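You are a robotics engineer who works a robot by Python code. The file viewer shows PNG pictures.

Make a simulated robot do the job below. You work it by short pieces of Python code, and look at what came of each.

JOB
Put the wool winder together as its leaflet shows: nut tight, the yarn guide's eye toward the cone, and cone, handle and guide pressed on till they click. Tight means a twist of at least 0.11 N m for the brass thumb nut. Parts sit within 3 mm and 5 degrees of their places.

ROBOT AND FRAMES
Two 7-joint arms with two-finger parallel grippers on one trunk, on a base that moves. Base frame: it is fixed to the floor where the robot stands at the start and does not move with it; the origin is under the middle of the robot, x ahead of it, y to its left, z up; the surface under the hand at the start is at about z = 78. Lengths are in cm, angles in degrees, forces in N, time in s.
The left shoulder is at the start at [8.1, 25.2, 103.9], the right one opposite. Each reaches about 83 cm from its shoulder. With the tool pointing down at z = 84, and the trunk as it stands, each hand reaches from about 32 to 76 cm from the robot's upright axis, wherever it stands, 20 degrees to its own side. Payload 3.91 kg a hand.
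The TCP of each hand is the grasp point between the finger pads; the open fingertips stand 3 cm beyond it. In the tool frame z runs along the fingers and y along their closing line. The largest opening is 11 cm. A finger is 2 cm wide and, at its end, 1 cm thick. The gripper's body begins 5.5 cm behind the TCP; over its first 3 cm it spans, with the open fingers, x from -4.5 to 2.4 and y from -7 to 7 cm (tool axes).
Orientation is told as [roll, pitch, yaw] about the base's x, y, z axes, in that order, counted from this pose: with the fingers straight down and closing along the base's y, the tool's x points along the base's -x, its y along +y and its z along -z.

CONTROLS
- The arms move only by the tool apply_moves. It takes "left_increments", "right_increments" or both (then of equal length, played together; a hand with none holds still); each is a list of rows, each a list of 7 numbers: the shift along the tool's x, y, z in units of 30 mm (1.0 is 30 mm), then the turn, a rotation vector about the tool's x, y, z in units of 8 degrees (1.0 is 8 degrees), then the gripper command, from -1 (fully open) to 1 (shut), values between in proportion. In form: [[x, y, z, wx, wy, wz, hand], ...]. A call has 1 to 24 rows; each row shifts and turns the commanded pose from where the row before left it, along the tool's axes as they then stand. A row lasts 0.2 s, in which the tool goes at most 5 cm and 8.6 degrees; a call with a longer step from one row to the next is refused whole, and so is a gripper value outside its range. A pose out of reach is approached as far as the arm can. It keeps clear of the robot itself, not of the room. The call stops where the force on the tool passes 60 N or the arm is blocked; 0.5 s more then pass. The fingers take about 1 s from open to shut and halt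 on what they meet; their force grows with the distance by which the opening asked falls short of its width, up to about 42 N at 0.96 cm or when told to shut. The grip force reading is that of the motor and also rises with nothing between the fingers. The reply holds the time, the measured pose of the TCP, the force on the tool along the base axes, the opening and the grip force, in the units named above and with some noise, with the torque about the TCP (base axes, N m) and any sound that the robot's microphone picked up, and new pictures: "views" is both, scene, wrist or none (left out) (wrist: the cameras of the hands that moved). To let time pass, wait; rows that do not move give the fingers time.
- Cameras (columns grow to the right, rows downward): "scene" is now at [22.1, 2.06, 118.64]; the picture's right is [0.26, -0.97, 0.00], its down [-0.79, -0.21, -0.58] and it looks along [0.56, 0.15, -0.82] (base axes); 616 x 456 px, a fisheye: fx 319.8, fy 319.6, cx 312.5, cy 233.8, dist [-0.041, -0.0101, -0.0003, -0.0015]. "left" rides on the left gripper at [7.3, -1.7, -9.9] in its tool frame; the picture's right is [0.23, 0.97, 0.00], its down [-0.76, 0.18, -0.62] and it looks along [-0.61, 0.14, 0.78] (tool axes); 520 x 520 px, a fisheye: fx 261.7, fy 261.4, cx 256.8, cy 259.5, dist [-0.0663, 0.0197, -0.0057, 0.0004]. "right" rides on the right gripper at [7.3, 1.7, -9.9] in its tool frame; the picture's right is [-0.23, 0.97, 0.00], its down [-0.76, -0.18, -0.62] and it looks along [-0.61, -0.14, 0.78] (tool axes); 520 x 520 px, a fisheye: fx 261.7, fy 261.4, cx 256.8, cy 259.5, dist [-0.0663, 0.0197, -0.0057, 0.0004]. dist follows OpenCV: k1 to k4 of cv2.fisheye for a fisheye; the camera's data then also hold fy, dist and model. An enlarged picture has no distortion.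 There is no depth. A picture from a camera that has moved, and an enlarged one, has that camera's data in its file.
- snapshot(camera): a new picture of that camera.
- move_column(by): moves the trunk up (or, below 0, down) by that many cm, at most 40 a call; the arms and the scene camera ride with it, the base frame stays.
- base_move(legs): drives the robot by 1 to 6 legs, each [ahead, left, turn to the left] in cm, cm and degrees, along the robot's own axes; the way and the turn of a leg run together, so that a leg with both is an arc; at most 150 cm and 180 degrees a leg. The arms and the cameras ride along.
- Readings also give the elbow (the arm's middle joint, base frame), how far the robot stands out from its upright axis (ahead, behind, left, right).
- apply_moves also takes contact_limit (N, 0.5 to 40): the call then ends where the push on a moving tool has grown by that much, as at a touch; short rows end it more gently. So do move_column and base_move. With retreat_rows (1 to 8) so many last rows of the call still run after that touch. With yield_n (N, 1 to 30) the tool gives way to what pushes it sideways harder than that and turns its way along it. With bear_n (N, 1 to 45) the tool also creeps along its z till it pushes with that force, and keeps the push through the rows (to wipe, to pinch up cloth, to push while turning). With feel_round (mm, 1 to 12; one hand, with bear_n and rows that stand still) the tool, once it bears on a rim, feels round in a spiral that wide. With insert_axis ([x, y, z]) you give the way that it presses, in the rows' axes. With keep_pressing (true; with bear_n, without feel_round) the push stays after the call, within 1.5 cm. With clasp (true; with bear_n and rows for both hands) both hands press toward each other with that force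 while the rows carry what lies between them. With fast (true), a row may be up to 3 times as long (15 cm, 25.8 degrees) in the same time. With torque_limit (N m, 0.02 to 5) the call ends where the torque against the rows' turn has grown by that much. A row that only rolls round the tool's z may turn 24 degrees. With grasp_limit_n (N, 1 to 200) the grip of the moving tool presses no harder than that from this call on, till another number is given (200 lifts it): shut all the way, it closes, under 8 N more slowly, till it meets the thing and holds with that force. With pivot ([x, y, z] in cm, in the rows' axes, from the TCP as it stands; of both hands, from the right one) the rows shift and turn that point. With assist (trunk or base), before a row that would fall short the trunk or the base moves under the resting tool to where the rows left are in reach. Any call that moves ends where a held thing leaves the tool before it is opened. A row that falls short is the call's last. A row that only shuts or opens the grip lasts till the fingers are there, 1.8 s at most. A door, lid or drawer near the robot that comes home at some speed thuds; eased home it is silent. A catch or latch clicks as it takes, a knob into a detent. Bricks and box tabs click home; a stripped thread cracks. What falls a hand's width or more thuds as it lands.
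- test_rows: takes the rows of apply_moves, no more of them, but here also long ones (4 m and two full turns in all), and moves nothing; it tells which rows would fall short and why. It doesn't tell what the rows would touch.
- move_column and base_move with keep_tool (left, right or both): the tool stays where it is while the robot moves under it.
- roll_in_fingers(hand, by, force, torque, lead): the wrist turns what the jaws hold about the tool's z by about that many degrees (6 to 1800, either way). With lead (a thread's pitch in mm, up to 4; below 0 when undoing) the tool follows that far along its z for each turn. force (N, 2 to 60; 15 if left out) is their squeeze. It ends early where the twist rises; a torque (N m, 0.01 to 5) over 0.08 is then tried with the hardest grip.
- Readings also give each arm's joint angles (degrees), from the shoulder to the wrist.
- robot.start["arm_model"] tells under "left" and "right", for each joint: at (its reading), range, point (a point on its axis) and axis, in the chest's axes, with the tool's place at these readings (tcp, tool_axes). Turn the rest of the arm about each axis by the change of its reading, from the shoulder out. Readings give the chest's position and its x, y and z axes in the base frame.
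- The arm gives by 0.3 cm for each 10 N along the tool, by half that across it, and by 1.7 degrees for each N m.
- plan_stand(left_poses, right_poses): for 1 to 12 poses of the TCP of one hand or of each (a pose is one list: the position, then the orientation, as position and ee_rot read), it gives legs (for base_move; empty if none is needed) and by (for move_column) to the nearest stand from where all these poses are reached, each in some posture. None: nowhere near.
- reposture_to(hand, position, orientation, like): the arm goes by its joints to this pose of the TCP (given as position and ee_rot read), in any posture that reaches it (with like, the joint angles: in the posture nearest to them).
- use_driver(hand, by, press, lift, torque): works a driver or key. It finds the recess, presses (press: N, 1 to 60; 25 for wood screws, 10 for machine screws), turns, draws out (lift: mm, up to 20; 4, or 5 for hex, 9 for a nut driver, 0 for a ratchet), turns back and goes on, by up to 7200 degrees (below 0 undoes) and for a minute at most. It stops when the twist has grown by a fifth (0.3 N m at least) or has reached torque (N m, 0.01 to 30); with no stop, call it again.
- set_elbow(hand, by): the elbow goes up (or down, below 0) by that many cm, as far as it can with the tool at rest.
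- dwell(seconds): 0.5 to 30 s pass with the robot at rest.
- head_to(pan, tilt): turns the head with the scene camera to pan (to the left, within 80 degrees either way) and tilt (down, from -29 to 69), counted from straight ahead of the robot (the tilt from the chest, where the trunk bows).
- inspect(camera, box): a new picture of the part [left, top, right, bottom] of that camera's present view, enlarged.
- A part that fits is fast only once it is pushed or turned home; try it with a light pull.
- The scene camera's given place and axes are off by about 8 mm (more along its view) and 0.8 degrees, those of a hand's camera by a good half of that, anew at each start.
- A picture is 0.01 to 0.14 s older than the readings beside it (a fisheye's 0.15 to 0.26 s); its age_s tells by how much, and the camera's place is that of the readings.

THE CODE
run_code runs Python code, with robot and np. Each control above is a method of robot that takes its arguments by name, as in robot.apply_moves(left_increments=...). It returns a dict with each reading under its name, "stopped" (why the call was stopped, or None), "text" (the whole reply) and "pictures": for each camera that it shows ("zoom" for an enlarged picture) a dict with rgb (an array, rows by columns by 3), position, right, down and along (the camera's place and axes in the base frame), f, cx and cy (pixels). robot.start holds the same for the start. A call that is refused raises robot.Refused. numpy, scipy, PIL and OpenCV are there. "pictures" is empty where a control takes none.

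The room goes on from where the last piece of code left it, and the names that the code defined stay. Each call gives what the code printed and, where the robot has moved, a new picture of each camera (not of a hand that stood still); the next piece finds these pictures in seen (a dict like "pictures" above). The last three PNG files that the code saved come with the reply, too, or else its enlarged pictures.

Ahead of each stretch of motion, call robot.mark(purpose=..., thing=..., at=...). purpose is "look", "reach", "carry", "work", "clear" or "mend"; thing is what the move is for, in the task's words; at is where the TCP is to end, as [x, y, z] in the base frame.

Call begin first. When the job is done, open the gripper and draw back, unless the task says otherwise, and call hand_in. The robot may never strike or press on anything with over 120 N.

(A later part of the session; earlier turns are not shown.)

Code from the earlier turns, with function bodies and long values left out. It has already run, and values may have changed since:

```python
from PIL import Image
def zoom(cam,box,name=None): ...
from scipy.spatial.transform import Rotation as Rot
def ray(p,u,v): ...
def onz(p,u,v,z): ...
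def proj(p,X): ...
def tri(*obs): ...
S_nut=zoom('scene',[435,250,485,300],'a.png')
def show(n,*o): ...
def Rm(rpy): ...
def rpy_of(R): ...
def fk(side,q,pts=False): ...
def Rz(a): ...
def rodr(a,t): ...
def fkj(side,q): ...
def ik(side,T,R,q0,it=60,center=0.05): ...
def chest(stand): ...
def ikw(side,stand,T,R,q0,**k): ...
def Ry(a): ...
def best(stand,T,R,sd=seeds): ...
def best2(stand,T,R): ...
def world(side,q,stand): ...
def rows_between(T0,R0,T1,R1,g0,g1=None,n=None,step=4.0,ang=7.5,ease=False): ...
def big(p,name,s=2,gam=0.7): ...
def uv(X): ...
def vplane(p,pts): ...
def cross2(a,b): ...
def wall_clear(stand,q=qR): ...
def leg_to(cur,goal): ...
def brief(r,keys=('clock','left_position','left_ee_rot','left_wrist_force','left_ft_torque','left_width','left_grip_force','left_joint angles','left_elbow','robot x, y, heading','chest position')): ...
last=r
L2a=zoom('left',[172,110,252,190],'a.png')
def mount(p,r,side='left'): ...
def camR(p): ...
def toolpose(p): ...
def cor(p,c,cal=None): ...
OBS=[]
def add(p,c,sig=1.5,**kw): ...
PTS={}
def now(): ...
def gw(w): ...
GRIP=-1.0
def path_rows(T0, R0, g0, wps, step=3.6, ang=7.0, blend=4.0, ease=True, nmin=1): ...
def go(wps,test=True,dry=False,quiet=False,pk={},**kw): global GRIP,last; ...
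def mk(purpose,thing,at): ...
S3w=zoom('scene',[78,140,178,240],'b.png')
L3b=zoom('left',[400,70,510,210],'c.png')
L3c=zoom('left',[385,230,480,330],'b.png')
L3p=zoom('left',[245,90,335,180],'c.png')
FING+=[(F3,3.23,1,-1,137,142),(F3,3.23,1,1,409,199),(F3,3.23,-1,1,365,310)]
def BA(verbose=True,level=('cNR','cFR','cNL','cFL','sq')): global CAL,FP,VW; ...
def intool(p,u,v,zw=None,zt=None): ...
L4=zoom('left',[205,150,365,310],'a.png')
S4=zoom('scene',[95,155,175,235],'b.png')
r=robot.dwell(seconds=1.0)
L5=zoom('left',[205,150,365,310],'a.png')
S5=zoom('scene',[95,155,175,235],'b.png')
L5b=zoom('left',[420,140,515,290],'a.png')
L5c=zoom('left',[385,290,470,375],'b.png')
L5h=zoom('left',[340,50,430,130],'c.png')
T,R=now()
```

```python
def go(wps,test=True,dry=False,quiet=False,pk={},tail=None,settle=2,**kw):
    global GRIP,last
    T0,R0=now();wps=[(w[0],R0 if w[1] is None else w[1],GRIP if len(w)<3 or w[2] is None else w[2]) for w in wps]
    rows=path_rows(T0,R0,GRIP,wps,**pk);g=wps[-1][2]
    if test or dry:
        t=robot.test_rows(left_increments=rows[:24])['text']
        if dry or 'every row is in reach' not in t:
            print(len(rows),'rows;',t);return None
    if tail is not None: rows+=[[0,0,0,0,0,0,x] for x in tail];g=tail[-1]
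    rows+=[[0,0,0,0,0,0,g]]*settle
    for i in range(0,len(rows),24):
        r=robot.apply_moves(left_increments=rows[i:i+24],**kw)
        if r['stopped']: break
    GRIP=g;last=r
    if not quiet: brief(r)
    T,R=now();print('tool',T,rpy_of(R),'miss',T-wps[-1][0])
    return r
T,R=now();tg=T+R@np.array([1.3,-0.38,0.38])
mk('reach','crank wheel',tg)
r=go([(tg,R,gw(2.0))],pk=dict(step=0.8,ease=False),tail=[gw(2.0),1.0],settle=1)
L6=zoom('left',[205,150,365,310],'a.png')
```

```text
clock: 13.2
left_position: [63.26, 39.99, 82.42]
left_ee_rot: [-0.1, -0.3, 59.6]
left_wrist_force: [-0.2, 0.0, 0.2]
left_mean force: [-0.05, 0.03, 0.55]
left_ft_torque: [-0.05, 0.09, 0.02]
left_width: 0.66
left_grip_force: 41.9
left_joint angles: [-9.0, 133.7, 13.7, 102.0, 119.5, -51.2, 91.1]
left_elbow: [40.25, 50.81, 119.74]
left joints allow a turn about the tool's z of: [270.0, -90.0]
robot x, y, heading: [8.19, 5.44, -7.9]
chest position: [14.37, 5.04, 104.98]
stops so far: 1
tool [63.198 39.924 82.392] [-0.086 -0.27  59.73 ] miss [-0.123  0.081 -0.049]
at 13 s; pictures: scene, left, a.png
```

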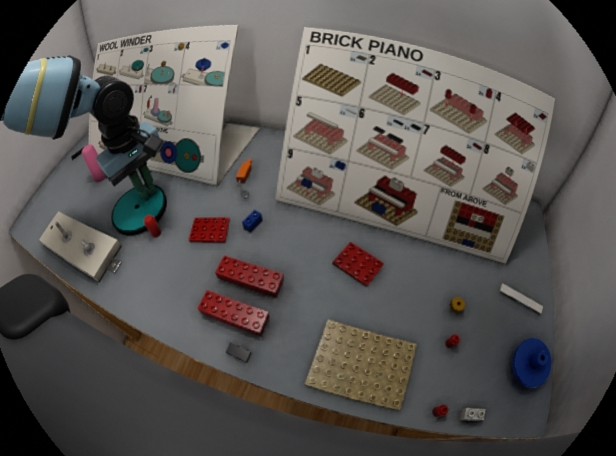

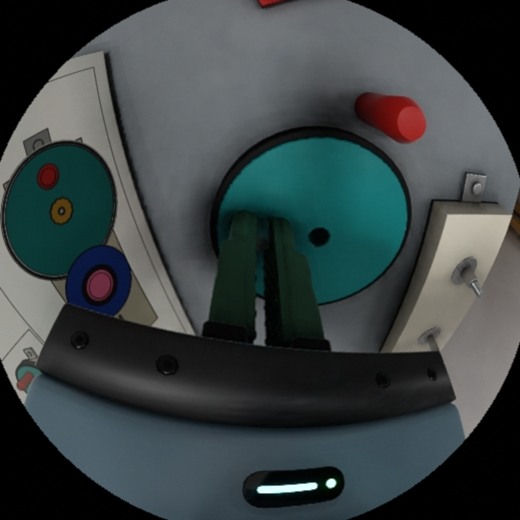

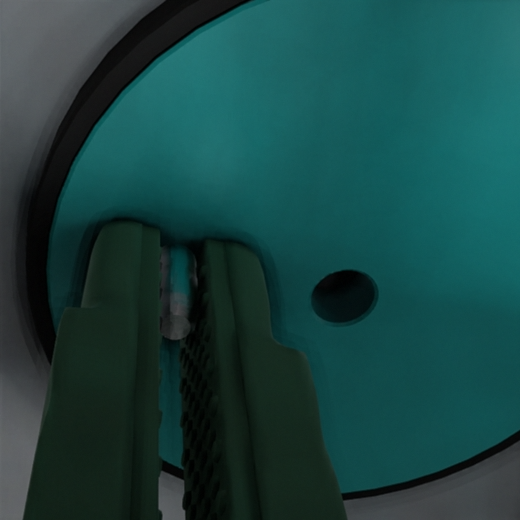

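```python
h,_=intool(L6,345,298,zw=79.2);print('hole in tool',h)
YB=-10.5
RP=Rm([0,0,YB-np.degrees(np.arctan2(-h[0],h[1]))*-1])
d=RP@np.r_[h[:2],0];print('pin->hole dir',np.degrees(np.arctan2(d[1],d[0])))
if abs(np.degrees(np.arctan2(d[1],d[0]))-79.5)>0.3:
    RP=Rz(79.5-np.degrees(np.arctan2(d[1],d[0])))@RP;d=RP@np.r_[h[:2],0]
T,R=now();stud=PTS['stud']
tg=np.r_[stud[:2]-d[:2],88.3]
mk('carry','crank wheel',np.r_[tg[:2],84.5])
r=go([(T+[0,0,6.8],R),(tg+[0,0,0.9],RP),(tg,RP)],pk=dict(step=2.6,ang=6.5,blend=2.0))
L7=zoom('left',[205,150,365,310],'a.png')
```

```text
hole in tool [0.197 3.346 3.186]
pin->hole dir 79.5
clock: 17.0
left_position: [48.73, 43.79, 88.22]
left_ee_rot: [0.1, 0.1, -13.7]
left_wrist_force: [-0.6, 0.4, -1.4]
left_mean force: [-0.12, 0.06, -1.16]
left_ft_torque: [-0.04, -0.01, 0.03]
left_width: 0.66
left_grip_force: 41.9
left_joint angles: [44.0, 112.0, -16.7, 129.8, 103.7, -72.4, 26.5]
left_elbow: [24.66, 60.8, 116.03]
left joints allow a turn about the tool's z of: [200.0, -160.0]
robot x, y, heading: [8.19, 5.44, -7.9]
chest position: [14.48, 5.13, 104.99]
stops so far: 1
tool [48.646 43.735 88.148] [ -0.027   0.167 -13.78 ] miss [ 0.152  0.057 -0.152]
at 17 s; pictures: scene, left, a.png
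```

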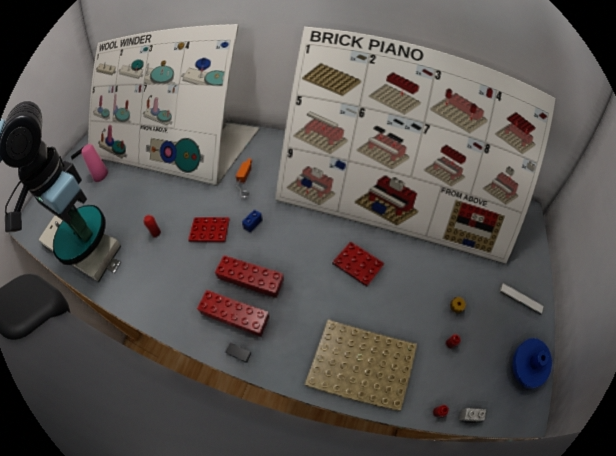

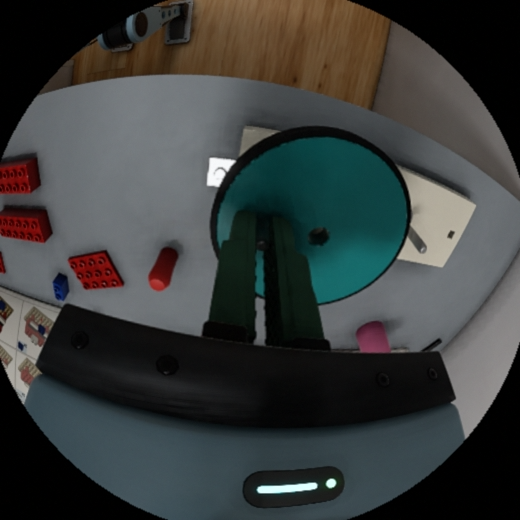

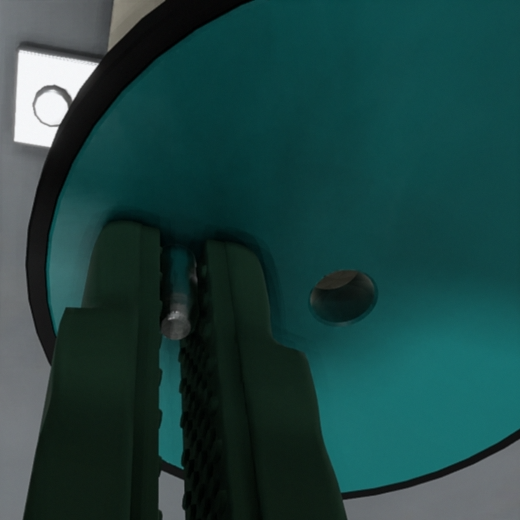

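```python
L7b=zoom('left',[390,180,485,275],'a.png')
L7c=zoom('left',[195,112,285,202],'b.png')
S7=zoom('scene',[38,195,128,285],'c.png')
for n in ('post','sq','cNL','cFL'): print(n,proj(cor(L7b,'l'),PTS[n]))
for n in ('cNR','tab','tabN','tabF'): print(n,proj(cor(L7c,'l'),PTS[n]))
for n in ('cNR','cFR','tab','tabN','tabF','cNL','stud'): print(n,proj(cor(S7,'s'),PTS[n]))
```

```text
post [126.057 364.233]
sq [254.394 311.446]
cNL [421.388 196.686]
cFL [208.972 414.517]
cNR [288.352 137.38 ]
tab [178.397 385.09 ]
tabN [126.223 293.443]
tabF [117.97  439.089]
cNR [423.627 448.04 ]
cFR [559.435 299.647]
tab [536.608 394.469]
tabN [539.163 425.101]
tabF [577.183 382.229]
cNL [ 27.928 305.037]
stud [359.854 305.219]
at 17 s; pictures: a.png, b.png, c.png
```

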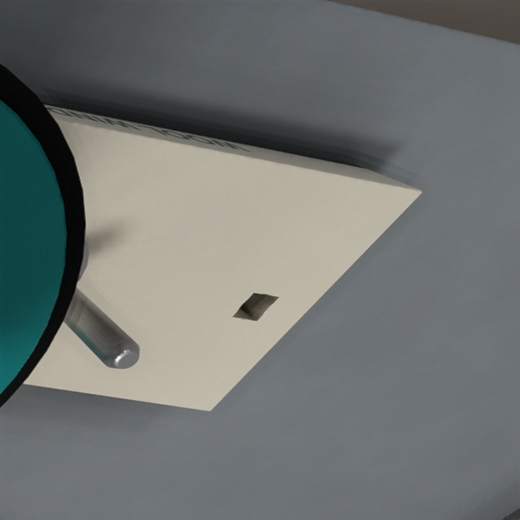

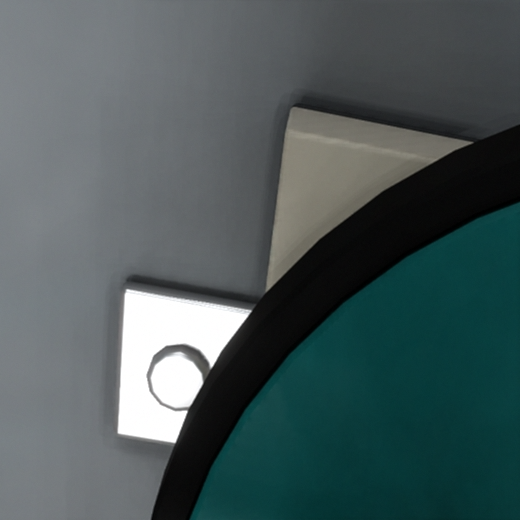

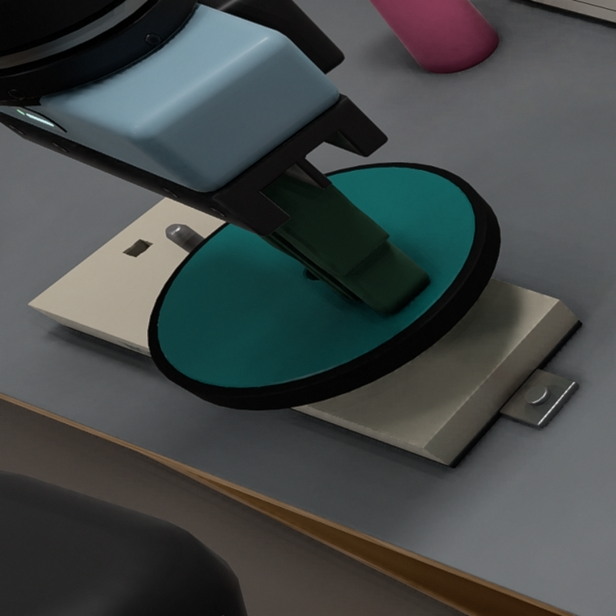

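```python
add(L7b,'l',post=(126,358),sq=(255.5,306),cNL=(422,191),cFL=(210,411))
add(L7c,'l',cNR=(286,128),tab=(178,380),tabN=(125,289),tabF=(118,434))
add(S7,'s',cNR=(424,448),cFR=(560,300),tab=(537,394),tabN=(539,425),tabF=(577,382),cNL=(28,304),sq=(137,247.5),post=(173,231))
FING[:]=FING[:6]+[(L7,0.66,1,-1,160,229),(L7,0.66,1,1,206,239)]
BA(verbose=['stud','post','sq','whole3','handle','cone'])
T,R=now();h,_=intool(L6,345,298,zw=PTS['whole3'][2]);h2,_=intool(L7,343.5,297,zt=h[2]);print(h,h2)
print('hole',T+R@h2,'stud',PTS['stud'])
for n,p,a,b in [('hole',L7,(309,304),(378,290)),('shoulder',L2a,(331,332),(377,338)),('thread',L2a,(333,355),(358,357))]:
    z={'hole':(T+R@h2)[2],'shoulder':81.3,'thread':82.6}[n];print(n,np.linalg.norm(onz(cor(p,'l'),*a,z)-onz(cor(p,'l'),*b,z)))
```

```text
cost 42.7 360
{'s': array([ 0.116, -0.1  , -0.436,  0.461,  0.38 , -0.789]), 'l': array([-0.206, -0.67 ,  1.204, -0.168,  0.21 , -0.156]), 'r': array([-0.033, -0.305,  0.156,  0.668, -0.069,  0.291])} [0.941 0.028 2.959] l in tool [-0.268 -0.149  1.359]
sd l [0.029 0.105 0.14  0.099 0.07  0.084] fp [0.019 0.032 0.164]
stud [49.01 46.98 82.66]; post [50.53 55.28 84.41]; sq [51.91 62.57 79.92]; whole3 [60.4  41.47 79.12]; handle [55.83 35.13 82.01]; cone [69.55 59.44 86.05]
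big [('wpin', 'r', 2.3)]
fing [-1.    -0.458 -1.247 -0.615  0.467  0.001 -0.528 -0.086  0.721  0.427
 -0.694 -0.414  0.896  0.346 -1.167 -0.178]
views [0.025 0.022 0.024 0.019 0.019 0.021]
[0.17  3.399 3.263] [0.185 3.362 3.263]
hole [49.257 47.045 84.884] stud [49.015 46.981 82.662]
hole 1.3040963059969184
shoulder 1.1545867132337697
thread 0.6076475128084617
at 17 s; pictures: none, as the robot has not moved
```

```python
T,R=now();hw=T+R@((h+h2)/2);dxy=np.r_[(PTS['stud']-hw)[:2],0]
tg=T+dxy+[0,0,-3.85]
mk('carry','crank wheel',tg)
r=go([(T+dxy+[0,0,-0.7],R),(tg,R)],pk=dict(step=0.45,blend=0.2),contact_limit=4)
L8=zoom('left',[205,150,365,310],'a.png')
```

```text
clock: 19.6
left_position: [48.62, 43.72, 84.6]
left_ee_rot: [0.1, 0.0, -13.7]
left_wrist_force: [0.4, 1.0, 0.2]
left_ft_torque: [-0.01, -0.05, -0.01]
left_width: 0.66
left_grip_force: 41.9
left_joint angles: [40.8, 109.3, -19.4, 130.8, 97.4, -69.0, 28.9]
left_elbow: [25.1, 61.05, 113.97]
left joints allow a turn about the tool's z of: [200.0, -160.0]
robot x, y, heading: [8.19, 5.44, -7.9]
chest position: [14.48, 5.13, 104.99]
stops so far: 1
stopped in row 11 (left hand): the force on the tool changed by as much as was asked; the commanded pose now lies on the row's line, as far along as the tool got
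tool [48.413 43.672 84.611] [  0.123   0.098 -13.82 ] miss [0.022 0.017 0.313]
at 20 s; pictures: scene, left, a.png
```

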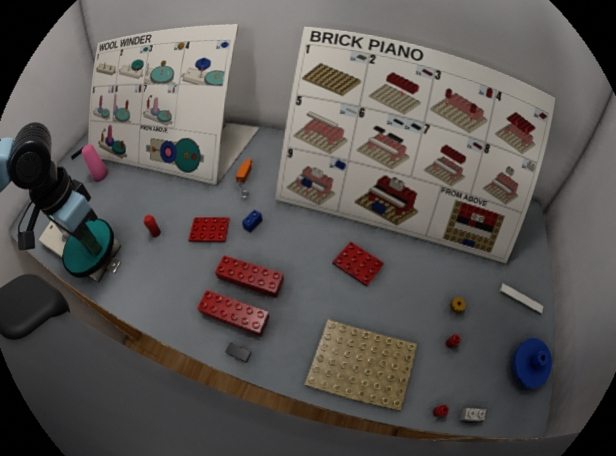

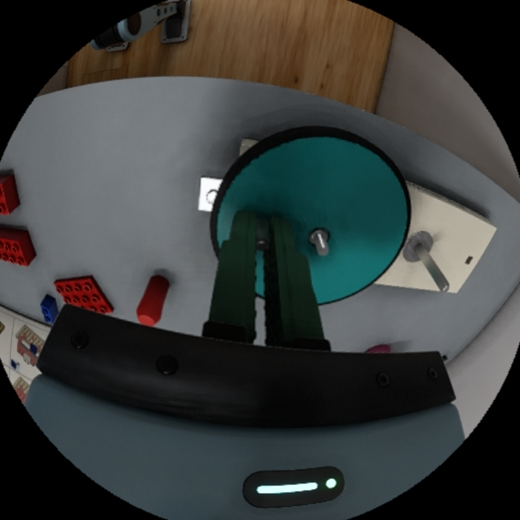

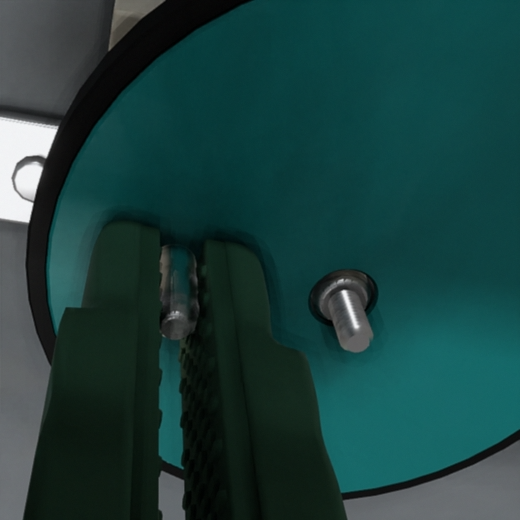

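```python
add(L8,'l',stud=(356,341))
a=zoom('scene',[143,48,183,88],'a.png')
b=zoom('scene',[445,290,473,318],'b.png')
c=zoom('scene',[505,330,565,395],'c.png');S8sp=c;S8n=b
p=cor(S_nut,'s')
print([onz(p,u,v,79.5) for u,v in [(287,266),(346,285),(224,250),(262,218),(305,316)]])
```

```text
[array([ 49.115, -14.638,  79.5  ]), array([ 48.998, -15.745,  79.5  ]), array([ 49.142, -13.443,  79.5  ]), array([ 50.103, -14.175,  79.5  ]), array([ 48.072, -14.956,  79.5  ])]
at 20 s; pictures: a.png, b.png, c.png
```

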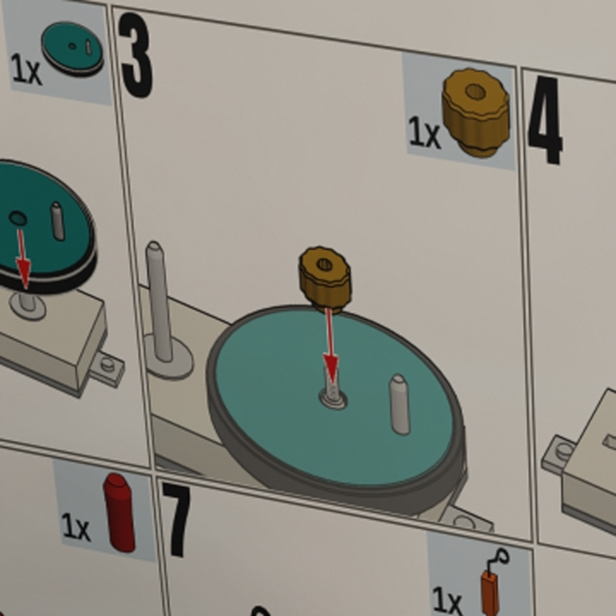

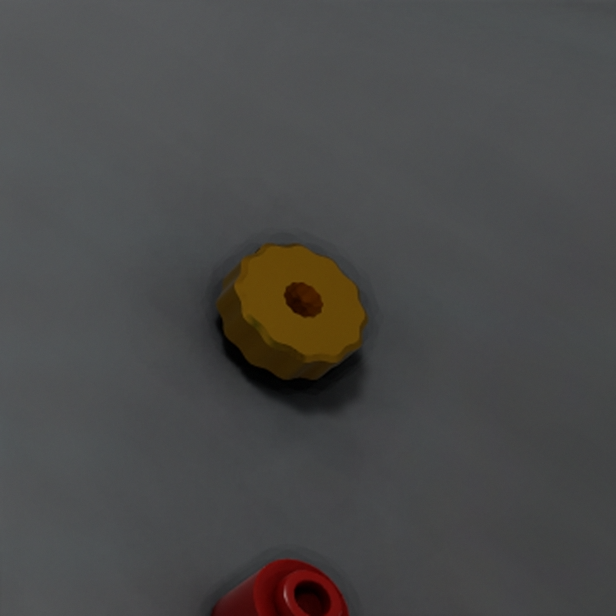

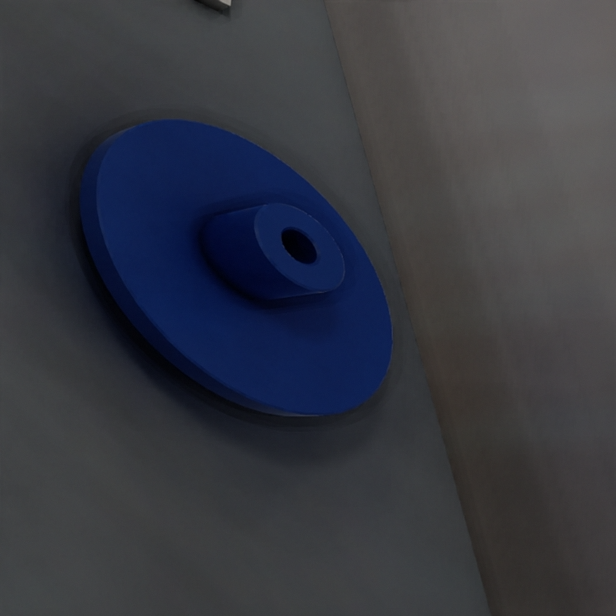

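```python
add(S8n,'s',2,nut=(304,299));add(S8sp,'s',2,sp=(298,245));BA(verbose=['stud','nut','sp'])
T,R=now();nut=PTS['nut'];RN=Rm([0,0,-45])
wps=[(T+[0,0,5.5],R,gw(2.6)),([56,25,90],Rm([0,0,-25]),gw(3.5)),([52,-8,88.5],RN,gw(4.4)),(np.r_[nut[:2],85.0],RN,gw(4.4))]
g0=GRIP;GRIP=gw(2.4);go(wps,dry=True,pk=dict(step=4.2,blend=8));GRIP=g0
```

```text
cost 44.0 372
{'s': array([ 0.109, -0.086, -0.444,  0.479,  0.41 , -0.777]), 'l': array([-0.2  , -0.705,  1.219, -0.231,  0.182, -0.153]), 'r': array([-0.046, -0.265,  0.205,  0.699, -0.048,  0.28 ])} [0.943 0.031 2.992] l in tool [-0.249 -0.147  1.393]
sd l [0.027 0.102 0.136 0.094 0.065 0.08 ] fp [0.018 0.03  0.16 ]
stud [49.04 46.97 82.66]; nut [ 49.18 -14.72  79.43]; sp [ 39.47 -27.57  82.46]
big [('wpin', 'r', 2.3)]
fing [-0.954 -0.39  -1.163 -0.544  0.505 -0.029 -0.52  -0.107  0.7    0.435
 -0.649 -0.406  0.867  0.348 -1.114 -0.163]
views [0.022 0.044 0.024 0.024 0.018 0.021]
18 rows; left hand would fall short: row 11, 12, 13, 14, 15, 16, 17, 18 (row 11: joint 2 at its end (1 is at the shoulder); short by 1.8 cm and 1.0 degrees; another posture of the arm reaches the last pose; with assist the robot looks for a place from which the rows are in reach)
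at 20 s; pictures: scene
```

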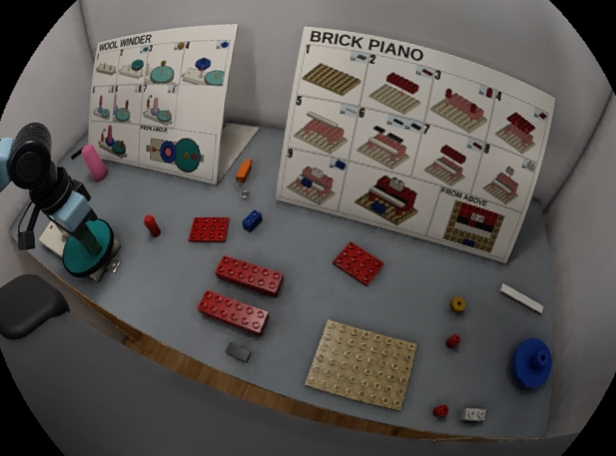

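```python
T,R=now()
def tst(wps,**pk):
    rows=path_rows(T,R,gw(2.4),[(w[0],w[1],0.3) for w in wps],**pk);print(len(rows),robot.test_rows(left_increments=rows[:24])['text'][:230])
end=[([51,-8,88.5],RN),(np.r_[nut[:2],85.0],RN)]
for mid in ([50,25,88],[47,25,89],[62,28,88],[56,25,98],[48,28,100],[45,30,96]):
    print(mid,end=' ');tst([(T+[0,0,4],R),(mid,Rm([0,0,-25]))]+end,step=4.5,blend=6)
for mid,rr in (([56,25,90],[0,-25,-25]),([56,25,90],[-25,0,-25]),([56,25,90],[25,0,-25]),([52,25,90],[0,20,-25])):
    print(mid,rr,end=' ');tst([(T+[0,0,4],R),(mid,Rm(rr))]+end,step=4.5,blend=6)
st=last['robot x, y, heading']
s,q,P=best2(st,np.r_[nut[:2],81.3],RN);print(s,q,P[3])
s,q,P=best2(st,np.r_[nut[:2],91],RN);print(s,q,P[3])
q0=np.array(last['left_joint angles']);q0=ikw('left',np.array(st),T+[0,0,7],R,q0,center=0)[0]
for a in np.linspace(0,1,11):
    t,r_,P=world('left',q0+(q-q0)*a,st);print(np.round(t),np.round(rpy_of(r_)),np.round(P[3]))
```

```text
[50, 25, 88] 16 every row is in reach
[47, 25, 89] 16 every row is in reach
[62, 28, 88] 17 every row is in reach
[56, 25, 98] 17 every row is in reach
[48, 28, 100] 17 every row is in reach
[45, 30, 96] 16 every row is in reach
[56, 25, 90] [0, -25, -25] 16 every row is in reach
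[56, 25, 90] [-25, 0, -25] 16 every row is in reach
[56, 25, 90] [25, 0, -25] 16 every row is in reach
[52, 25, 90] [0, 20, -25] 16 every row is in reach
12.692260677712458 [120.709 -10.308 -93.337  79.008  87.725 -86.7    52.376] [ 50.141  16.066 102.183]
12.706388137129519 [132.425 -10.294 -89.111  78.337  98.629 -91.076  51.69 ] [ 49.809  16.115 108.969]
[48. 44. 92.] [  0.   0. -14.] [ 23.  59. 118.]
[51. 43. 89.] [-11.  -2.  -8.] [ 24.  62. 111.]
[53. 39. 87.] [-21.  -2.  -5.] [ 27.  62. 104.]
[56. 34. 85.] [-29.  -1.  -6.] [31. 60. 99.]
[59. 27. 84.] [-34.   1.  -9.] [37. 57. 95.]
[60. 19. 84.] [-37.   2. -15.] [42. 52. 93.]
[60. 11. 86.] [-36.   3. -22.] [47. 45. 94.]
[59.  3. 88.] [-32.   3. -29.] [51. 38. 96.]
[56. -4. 89.] [-24.   3. -36.] [ 53.  31. 100.]
[ 53. -10.  90.] [-13.   2. -41.] [ 52.  23. 105.]
[ 49. -15.  91.] [ -0.   0. -45.] [ 50.  16. 109.]
at 20 s; pictures: scene
```

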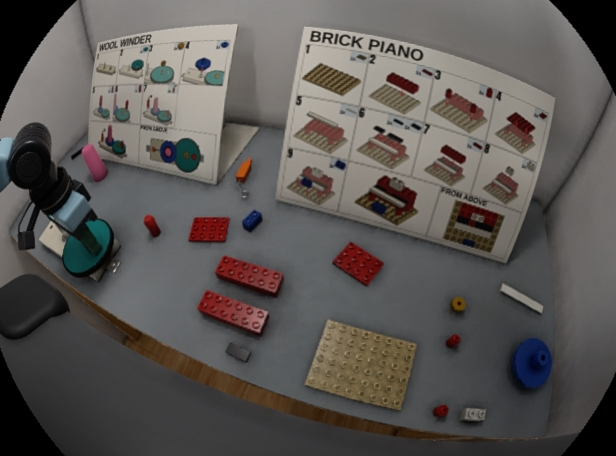

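```python
T,R=now()
wps=[(T+[0,0,4],R,gw(2.6)),(np.array([50,25,88.5]),Rm([0,0,-25]),gw(3.4)),(np.array([50,-9,88.5]),RN,gw(4.4)),(np.r_[nut[:2],85.0],RN,gw(4.4))]
rows=[[0,0,0,0,0,0,gw(2.4)]]+path_rows(T,R,gw(2.4),wps,step=4.3,blend=6)+[[0,0,0,0,0,0,gw(4.4)]]*2
t=robot.test_rows(left_increments=rows)['text'];print(len(rows),t)
if 'every row' in t:
    mk('clear','crank wheel',T+[0,0,4])
    mk('reach','brass thumb nut',np.r_[nut[:2],81.4])
    r=robot.apply_moves(left_increments=rows);last=r;GRIP=gw(4.4);brief(r);print(now())
    L9=zoom('left',[195,125,335,265],'a.png')
```

```text
19 left hand would fall short: row 11, 12, 13, 14, 15, 16, 17 (row 11: joint 2 at its end (1 is at the shoulder); short by 3.4 cm and 2.0 degrees; another posture of the arm reaches the last pose; with assist the robot looks for a place from which the rows are in reach)
at 20 s; pictures: scene
```

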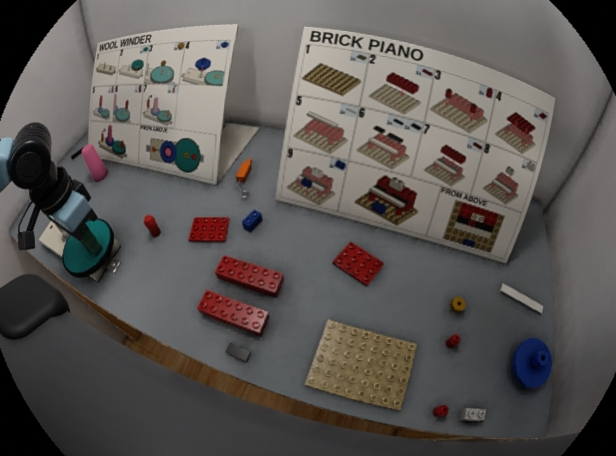

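```python
rr=robot.test_rows(left_increments=rows);print({k:v for k,v in rr.items() if k!='text'})
def simrows(rows,T,R,q,st,every=1):
    q=np.array(q,float);out=[]
    for i,w in enumerate(rows):
        for k in range(4):
            Tk=T+R@np.array(w[:3])*3*(k+1)/4;Rk=R@Rot.from_rotvec(np.radians(np.array(w[3:6])*8)*(k+1)/4).as_matrix()
            q,e,mg,P=ikw('left',np.array(st),Tk,Rk,q,it=8,center=0)
        T,R=Tk,Rk
        if i%every==0 or i==len(rows)-1: print(i+1,np.round(T),np.round(q),'elbow',np.round(P[3]),round(e,1))
    return q
simrows(rows,T,R,last['left_joint angles'],st)
for step in (3.5,4.0,4.3,4.5,4.8):
    for mid in ([50,25,88],[56,25,90]):
        print(step,mid,end=' ');tst([(T+[0,0,4],R),(mid,Rm([0,0,-25]))]+end,step=step,blend=6)
```

```text
{'stopped': None, 'left hand would fall short': 'row 11, 12, 13, 14, 15, 16, 17 (row 11: joint 2 at its end (1 is at the shoulder); short by 3.4 cm and 2.0 degrees; another posture of the arm reaches the last pose; with assist the robot looks for a place from which the rows are in reach)', 'pictures': {}}
1 [48. 44. 85.] [ 42. 110. -21. 131.  98. -68.  28.] elbow [ 25.  60. 115.] 0.0
2 [48. 44. 87.] [ 45. 112. -20. 131. 102. -70.  26.] elbow [ 24.  60. 116.] 0.0
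3 [49. 41. 89.] [ 39. 111.  -9. 132. 103. -74.  30.] elbow [ 26.  60. 115.] 0.0
4 [49. 37. 89.] [ 22. 114.   8. 134. 104. -71.  36.] elbow [ 29.  59. 117.] 0.0
5 [49. 33. 89.] [ 11. 122.  18. 135. 107. -65.  40.] elbow [ 33.  56. 120.] 0.0
6 [50. 28. 89.] [  4. 130.  26. 134. 109. -60.  43.] elbow [ 36.  52. 122.] 0.0
7 [50. 24. 89.] [ -1. 137.  32. 133. 112. -57.  46.] elbow [ 39.  48. 123.] 0.0
8 [50. 20. 89.] [ -5. 145.  38. 131. 114. -54.  49.] elbow [ 41.  44. 124.] 0.0
9 [50. 16. 88.] [-13. 147.  48. 128. 113. -58.  53.] elbow [ 44.  42. 123.] 0.6
10 [50. 11. 88.] [-25. 147.  63. 124. 108. -68.  58.] elbow [ 47.  41. 118.] 1.9
11 [50.  7. 88.] [-39. 147.  78. 119. 102. -79.  62.] elbow [ 50.  41. 112.] 5.5
12 [50.  3. 88.] [-48. 147.  87. 114.  97. -87.  63.] elbow [ 51.  41. 108.] 12.0
13 [50. -1. 88.] [-50. 147.  90. 111.  96. -89.  63.] elbow [ 51.  41. 107.] 19.2
14 [50. -6. 88.] [-51. 147.  90. 107.  96. -89.  63.] elbow [ 51.  41. 107.] 26.2
15 [ 50. -10.  88.] [-52. 147.  90. 104.  94. -89.  64.] elbow [ 51.  41. 106.] 32.7
16 [ 49. -13.  86.] [-55. 147.  89. 103.  92. -89.  67.] elbow [ 51.  41. 105.] 38.9
17 [ 49. -15.  85.] [-56. 147.  90. 102.  90. -90.  69.] elbow [ 51.  41. 104.] 41.1
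18 [ 49. -15.  85.] [-56. 147.  90. 102.  90. -90.  69.] elbow [ 51.  41. 104.] 41.2
19 [ 49. -15.  85.] [-56. 147.  90. 102.  90. -90.  69.] elbow [ 51.  41. 104.] 41.2
3.5 [50, 25, 88] 20 every row is in reach
3.5 [56, 25, 90] 20 every row is in reach
4.0 [50, 25, 88] 17 every row is in reach
4.0 [56, 25, 90] 18 every row is in reach
4.3 [50, 25, 88] 16 every row is in reach
4.3 [56, 25, 90] 17 every row is in reach
4.5 [50, 25, 88] 16 every row is in reach
4.5 [56, 25, 90] 16 every row is in reach
4.8 [50, 25, 88] 15 every row is in reach
4.8 [56, 25, 90] 15 every row is in reach
at 20 s; pictures: scene
```

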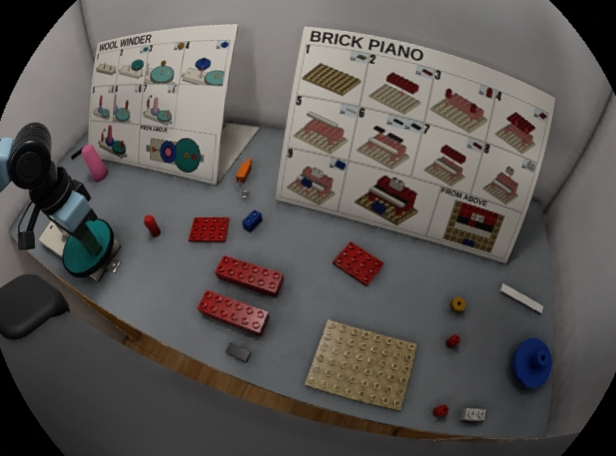

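```python
T,R=now();ok=None
for mid in ([50,25,88],[53,25,88],[56,25,90],[58,27,88]):
  for step in (4.3,4.0,4.6):
    wps=[(T+[0,0,4],R,gw(2.6)),(np.array(mid),Rm([0,0,-25]),gw(3.85)),(np.array([51,-8,88.5]),RN,gw(3.85)),(np.r_[nut[:2],85.0],RN,gw(3.85))]
    rows=[[0,0,0,0,0,0,gw(2.4)]]+path_rows(T,R,gw(2.4),wps,step=step,blend=6)+[[0,0,0,0,0,0,gw(3.85)]]*2
    t=robot.test_rows(left_increments=rows)['text'];print(mid,step,len(rows),t[:70])
    if 'every row' in t and ok is None: ok=rows
if ok:
    mk('reach','brass thumb nut',np.r_[nut[:2],81.4])
    r=robot.apply_moves(left_increments=ok);last=r;GRIP=gw(3.85);brief(r);print(now())
    L9=zoom('left',[195,125,335,265],'a.png')
```

```text
[50, 25, 88] 4.3 19 left hand would fall short: row 11, 12, 13, 14, 15, 16, 17 (row 11: jo
[50, 25, 88] 4.0 20 left hand would fall short: row 11, 12, 13, 14, 15, 16, 17, 18 (row 11
[50, 25, 88] 4.6 18 left hand would fall short: row 10, 11, 12, 13, 14, 15, 16 (row 10: jo
[53, 25, 88] 4.3 20 left hand would fall short: row 11, 12, 13, 14, 15, 16, 17, 18 (row 11
[53, 25, 88] 4.0 21 left hand would fall short: row 12, 13, 14, 15, 16, 17, 18, 19 (row 12
[53, 25, 88] 4.6 19 left hand would fall short: row 11, 12, 13, 14, 15, 16, 17 (row 11: jo
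[56, 25, 90] 4.3 20 left hand would fall short: row 11, 12, 13, 14, 15, 16, 17, 18 (row 11
[56, 25, 90] 4.0 21 left hand would fall short: row 12, 13, 14, 15, 16, 17, 18, 19 (row 12
[56, 25, 90] 4.6 19 left hand would fall short: row 11, 12, 13, 14, 15, 16, 17 (row 11: jo
[58, 27, 88] 4.3 20 left hand would fall short: row 11, 12, 13, 14, 15, 16, 17, 18 (row 11
[58, 27, 88] 4.0 21 left hand would fall short: row 12, 13, 14, 15, 16, 17, 18, 19 (row 12
[58, 27, 88] 4.6 19 left hand would fall short: row 11, 12, 13, 14, 15, 16, 17 (row 11: jo
at 20 s; pictures: scene
```

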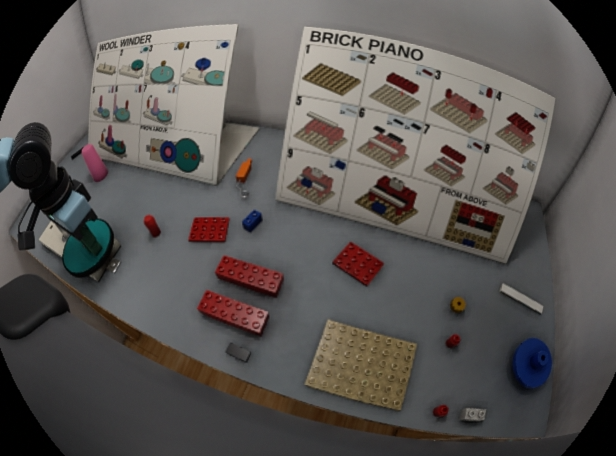

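```python
def selfmotion(T,R,q,dz,st):
    q=ikw('left',np.array(st),T,R,q,it=20,center=0)[0];c,cr=chest(np.array(st))
    z0=world('left',q,st)[2][3][2];k=0
    while k<400:
        t,r,P,A=fkj('left',q);J=np.vstack([np.cross(A,t-P).T,20*A.T]);n=np.linalg.svd(J)[2][-1]
        za=world('left',q+n,st)[2][3][2];zb=world('left',q-n,st)[2][3][2]
        n=n if (za-zb)*dz>0 else -n
        q,e,mg,P=ikw('left',np.array(st),T,R,q+2*n,it=3,center=0)
        if k%8==0: print(np.round(q),np.round(P[3]),round(e,2))
        k+=1
        if abs(P[3][2]-z0)>abs(dz) or mg<1: break
    print(np.round(q),np.round(P[3]));return q
for Tm in (T+[0,0,4],np.array([49,40,89.]),np.array([47,45,89.])):
    print(Tm);qq=selfmotion(Tm,R,last['left_joint angles'],-18,st)
```

```text
[48.413 43.672 88.611]
[ 47. 113. -19. 130. 104. -73.  26.] [ 24.  60. 116.] 0.0
[ 56. 105. -24. 130. 100. -81.  28.] [ 24.  62. 112.] 0.0
[ 68. 100. -32. 130.  98. -87.  28.] [ 24.  62. 109.] 0.0
[ 79.  98. -42. 130.  97. -90.  29.] [ 24.  62. 107.] 0.0
[ 91.  96. -52. 130.  96. -92.  29.] [ 24.  62. 106.] 0.0
[103.  96. -63. 130.  95. -94.  29.] [ 24.  62. 105.] 0.0
[114.  95. -74. 130.  95. -95.  29.] [ 24.  62. 105.] 0.0
[126.  95. -85. 130.  95. -96.  30.] [ 24.  62. 104.] 0.0
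[138.  95. -96. 130.  94. -97.  30.] [ 24.  62. 104.] 0.0
[ 149.   95. -107.  130.   94.  -98.   30.] [ 24.  62. 103.] 0.0
[ 161.   96. -118.  130.   93.  -99.   30.] [ 24.  62. 102.] 0.0
[ 169.   96. -126.  130.   93. -101.   30.] [ 25.  62. 102.]
[49. 40. 89.]
[ 35. 107.  -2. 132. 102. -79.  34.] [ 27.  61. 114.] 0.0
[ 34.  97.   4. 132.  98. -89.  36.] [ 27.  62. 108.] 0.0
[ 25.  93.  15. 132.  97. -93.  37.] [ 27.  62. 106.] 0.0
[ 14.  92.  27. 132.  96. -95.  37.] [ 27.  62. 105.] 0.0
[  3.  91.  38. 132.  96. -95.  37.] [ 27.  62. 105.] 0.0
[ -8.  91.  50. 132.  96. -95.  37.] [ 27.  62. 105.] 0.0
[-20.  91.  61. 132.  96. -96.  37.] [ 27.  62. 105.] 0.0
[-31.  91.  72. 132.  96. -96.  37.] [ 27.  62. 105.] 0.0
[-42.  91.  84. 132.  96. -96.  37.] [ 27.  62. 105.] 0.0
[-53.  91.  95. 132.  96. -96.  37.] [ 27.  62. 104.] 0.0
[-65.  91. 107. 132.  95. -96.  37.] [ 27.  62. 104.] 0.0
[-66.  91. 108. 132.  95. -96.  37.] [ 27.  62. 104.]
[47. 45. 89.]
[ 53. 117. -27. 131. 106. -70.  22.] [ 22.  60. 118.] 0.0
[ 63. 110. -31. 131. 102. -78.  24.] [ 21.  61. 114.] 0.0
[ 74. 105. -39. 131. 100. -84.  25.] [ 21.  62. 111.] 0.0
[ 86. 102. -48. 131.  98. -88.  26.] [ 22.  62. 108.] 0.0
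[ 97. 100. -59. 131.  97. -91.  26.] [ 22.  63. 107.] 0.0
[109.  99. -69. 131.  96. -94.  27.] [ 22.  63. 106.] 0.0
[121.  99. -80. 131.  96. -96.  27.] [ 22.  63. 105.] 0.0
[133.  99. -90. 131.  95. -98.  27.] [ 22.  63. 104.] 0.0
[ 145.   99. -101.  131.   94. -100.   27.] [ 22.  63. 103.] 0.0
[ 156.   99. -111.  131.   93. -102.   27.] [ 22.  63. 102.] 0.0
[ 168.  100. -122.  131.   93. -104.   28.] [ 23.  62. 100.] 0.0
[ 168.  100. -122.  131.   93. -104.   28.] [ 23.  62. 100.]
at 20 s; pictures: none, as the robot has not moved
```

```python
T,R=now()
mk('clear','crank wheel',T+[0,0,4.2])
rows=[[0,0,0,0,0,0,gw(2.4)]]+path_rows(T,R,gw(2.4),[(T+[0,0,4.2],R,gw(3.0))],step=2.4)
r=robot.apply_moves(left_increments=rows);GRIP=gw(3.0);brief(r)
mk('reach','brass thumb nut',np.r_[nut[:2],81.4])
r=robot.set_elbow(hand='left',by=round(105.5-r['left_elbow'][2],1));brief(r);last=r
if r['left_joint angles'][0]>75:
    r=go([(np.array([51,25,88.5]),Rm([0,0,-25]),gw(3.6)),(np.array([50.5,-8,88.5]),RN,gw(4.2)),(np.r_[nut[:2],85.0],RN,gw(4.2))],pk=dict(step=4.3,blend=6))
    L9=zoom('left',[195,125,335,265],'a.png')
```

```text
clock: 21.5
left_position: [48.47, 43.89, 88.94]
left_ee_rot: [0.2, 0.0, -13.7]
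left_wrist_force: [0.2, 1.4, 0.8]
left_ft_torque: [0.01, -0.01, 0.02]
left_width: 2.98
left_grip_force: 0.0
left_joint angles: [45.5, 112.8, -17.2, 130.3, 104.7, -72.7, 26.3]
left_elbow: [23.96, 60.43, 116.35]
left joints allow a turn about the tool's z of: [200.0, -160.0]
robot x, y, heading: [8.19, 5.44, -7.9]
chest position: [14.49, 5.14, 104.99]
stops so far: 1
clock: 23.5
left_position: [48.45, 43.87, 88.89]
left_ee_rot: [0.2, 0.0, -13.7]
left_wrist_force: [-0.2, 0.2, -0.5]
left_ft_torque: [-0.01, 0.0, 0.0]
left_width: 2.98
left_grip_force: 0.0
left_joint angles: [86.6, 95.8, -46.5, 130.3, 96.7, -92.7, 30.1]
left_elbow: [24.29, 62.72, 105.94]
robot x, y, heading: [8.19, 5.44, -7.9]
chest position: [14.39, 5.08, 104.74]
stops so far: 1
clock: 27.1
left_position: [49.34, -14.72, 85.37]
left_ee_rot: [0.1, 0.1, -45.1]
left_wrist_force: [-0.8, -0.1, 0.6]
left_mean force: [-0.03, -0.2, -0.01]
left_ft_torque: [-0.01, 0.0, 0.03]
left_width: 4.19
left_grip_force: 0.1
left_joint angles: [118.9, -11.4, -83.6, 78.1, 83.7, -96.3, 51.6]
left_elbow: [49.75, 15.86, 101.18]
left joints allow a turn about the tool's z of: [220.0, -120.0]
robot x, y, heading: [8.19, 5.44, -7.9]
chest position: [14.4, 5.08, 104.72]
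stops so far: 1
tool [ 49.25  -14.694  85.168] [  0.105  -0.039 -45.023] miss [0.068 0.029 0.168]
at 27 s; pictures: scene, left, a.png
```

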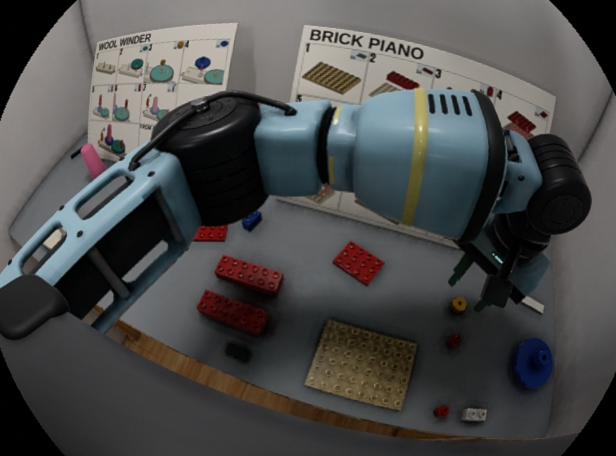

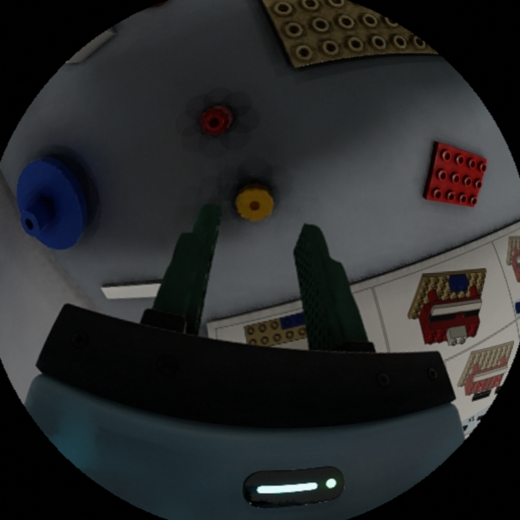

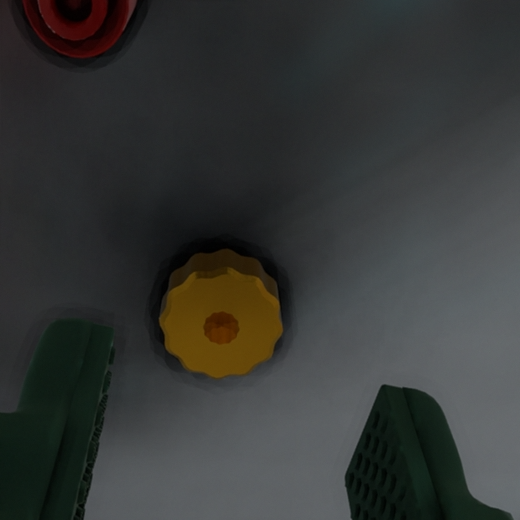

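```python
def bright(p,name,gam=0.6): Image.fromarray((255*(p['rgb']/255.)**gam).astype(np.uint8)).save(name)
L9s=zoom('left',[8,150,108,255]);bright(L9s,'a.png')
S9=zoom('scene',[430,255,520,345]);bright(S9,'b.png')
print(proj(cor(L9,'l'),PTS['nut']),proj(cor(L9s,'l'),PTS['sp']),proj(cor(S9,'s'),PTS['nut']))
```

```text
[231.879 326.391] [235.143 351.017] [173.931 285.337]
at 27 s; pictures: a.png, b.png
```

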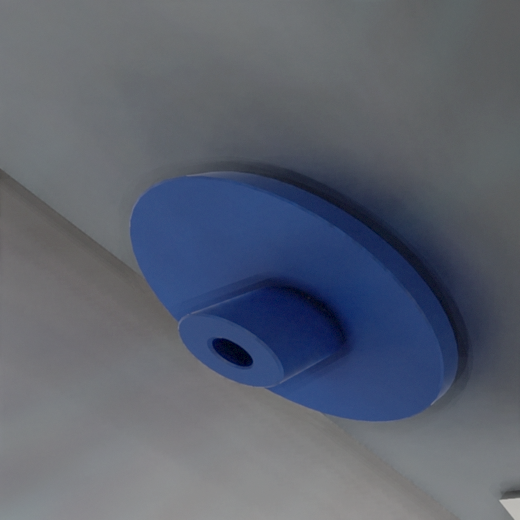

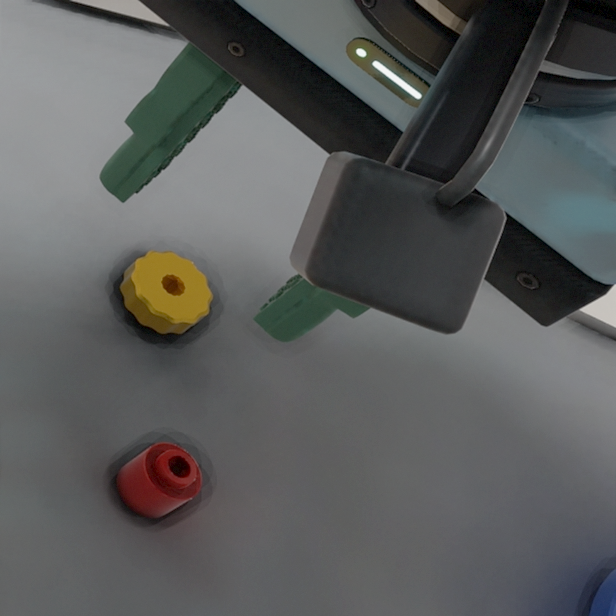

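```python
add(L9,'l',nut=(221.5,328));add(L9s,'l',2,sp=(232,352));add(S9,'s',nut=(173.5,285))
BA(verbose=['stud','nut','sp'])
T,R=now();hn,Xn=intool(L9,221.5,328,zw=PTS['nut'][2]);print(hn,Xn)
tg=np.r_[Xn[:2],PTS['nut'][2]+1.95]
r=go([(tg+[0,0,2],RN,gw(3.6)),(tg,RN,gw(3.4))],pk=dict(step=1.5,blend=1))
L10=zoom('left',[195,165,335,305]);bright(L10,'a.png')
S10=zoom('scene',[430,255,520,345]);bright(S10,'b.png')
print(proj(cor(L10,'l'),PTS['nut']))
```

```text
cost 46.0 390
{'s': array([ 0.125, -0.018, -0.541,  0.468,  0.471, -0.74 ]), 'l': array([-0.195, -0.748,  1.239, -0.232,  0.168, -0.128]), 'r': array([-0.13 , -0.286,  0.163,  0.665, -0.06 ,  0.285])} [0.947 0.042 3.062] l in tool [-0.227 -0.146  1.435]
sd l [0.027 0.078 0.113 0.095 0.066 0.072] fp [0.018 0.028 0.12 ]
stud [49.02 46.97 82.61]; nut [ 49.15 -14.9   79.29]; sp [ 39.39 -27.8   82.33]
big [('wpin', 'r', 2.5)]
fing [-1.003 -0.256 -1.178 -0.354  0.344 -0.096 -0.683 -0.099  0.464  0.431
 -0.572 -0.37   0.59   0.325 -0.991 -0.109]
views [0.02  0.037 0.02  0.025 0.025 0.021]
[-0.074 -0.252  5.88 ] [ 49.135 -14.92   79.288]
clock: 28.4
left_position: [49.18, -14.98, 81.21]
left_ee_rot: [0.1, 0.0, -45.0]
left_wrist_force: [-0.9, -0.3, 0.8]
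left_mean force: [0.22, 0.05, 0.0]
left_ft_torque: [-0.01, -0.01, 0.0]
left_width: 3.39
left_grip_force: 0.1
left_joint angles: [115.4, -11.6, -87.2, 77.3, 81.0, -92.6, 51.3]
left_elbow: [49.85, 15.88, 98.65]
left joints allow a turn about the tool's z of: [220.0, -120.0]
robot x, y, heading: [8.19, 5.44, -7.9]
chest position: [14.44, 5.04, 104.87]
stops so far: 1
tool [ 49.075 -14.834  81.208] [  0.061   0.026 -45.044] miss [-0.06   0.086 -0.029]
[237.081 303.66 ]
at 28 s; pictures: scene, left, a.png, b.png
```

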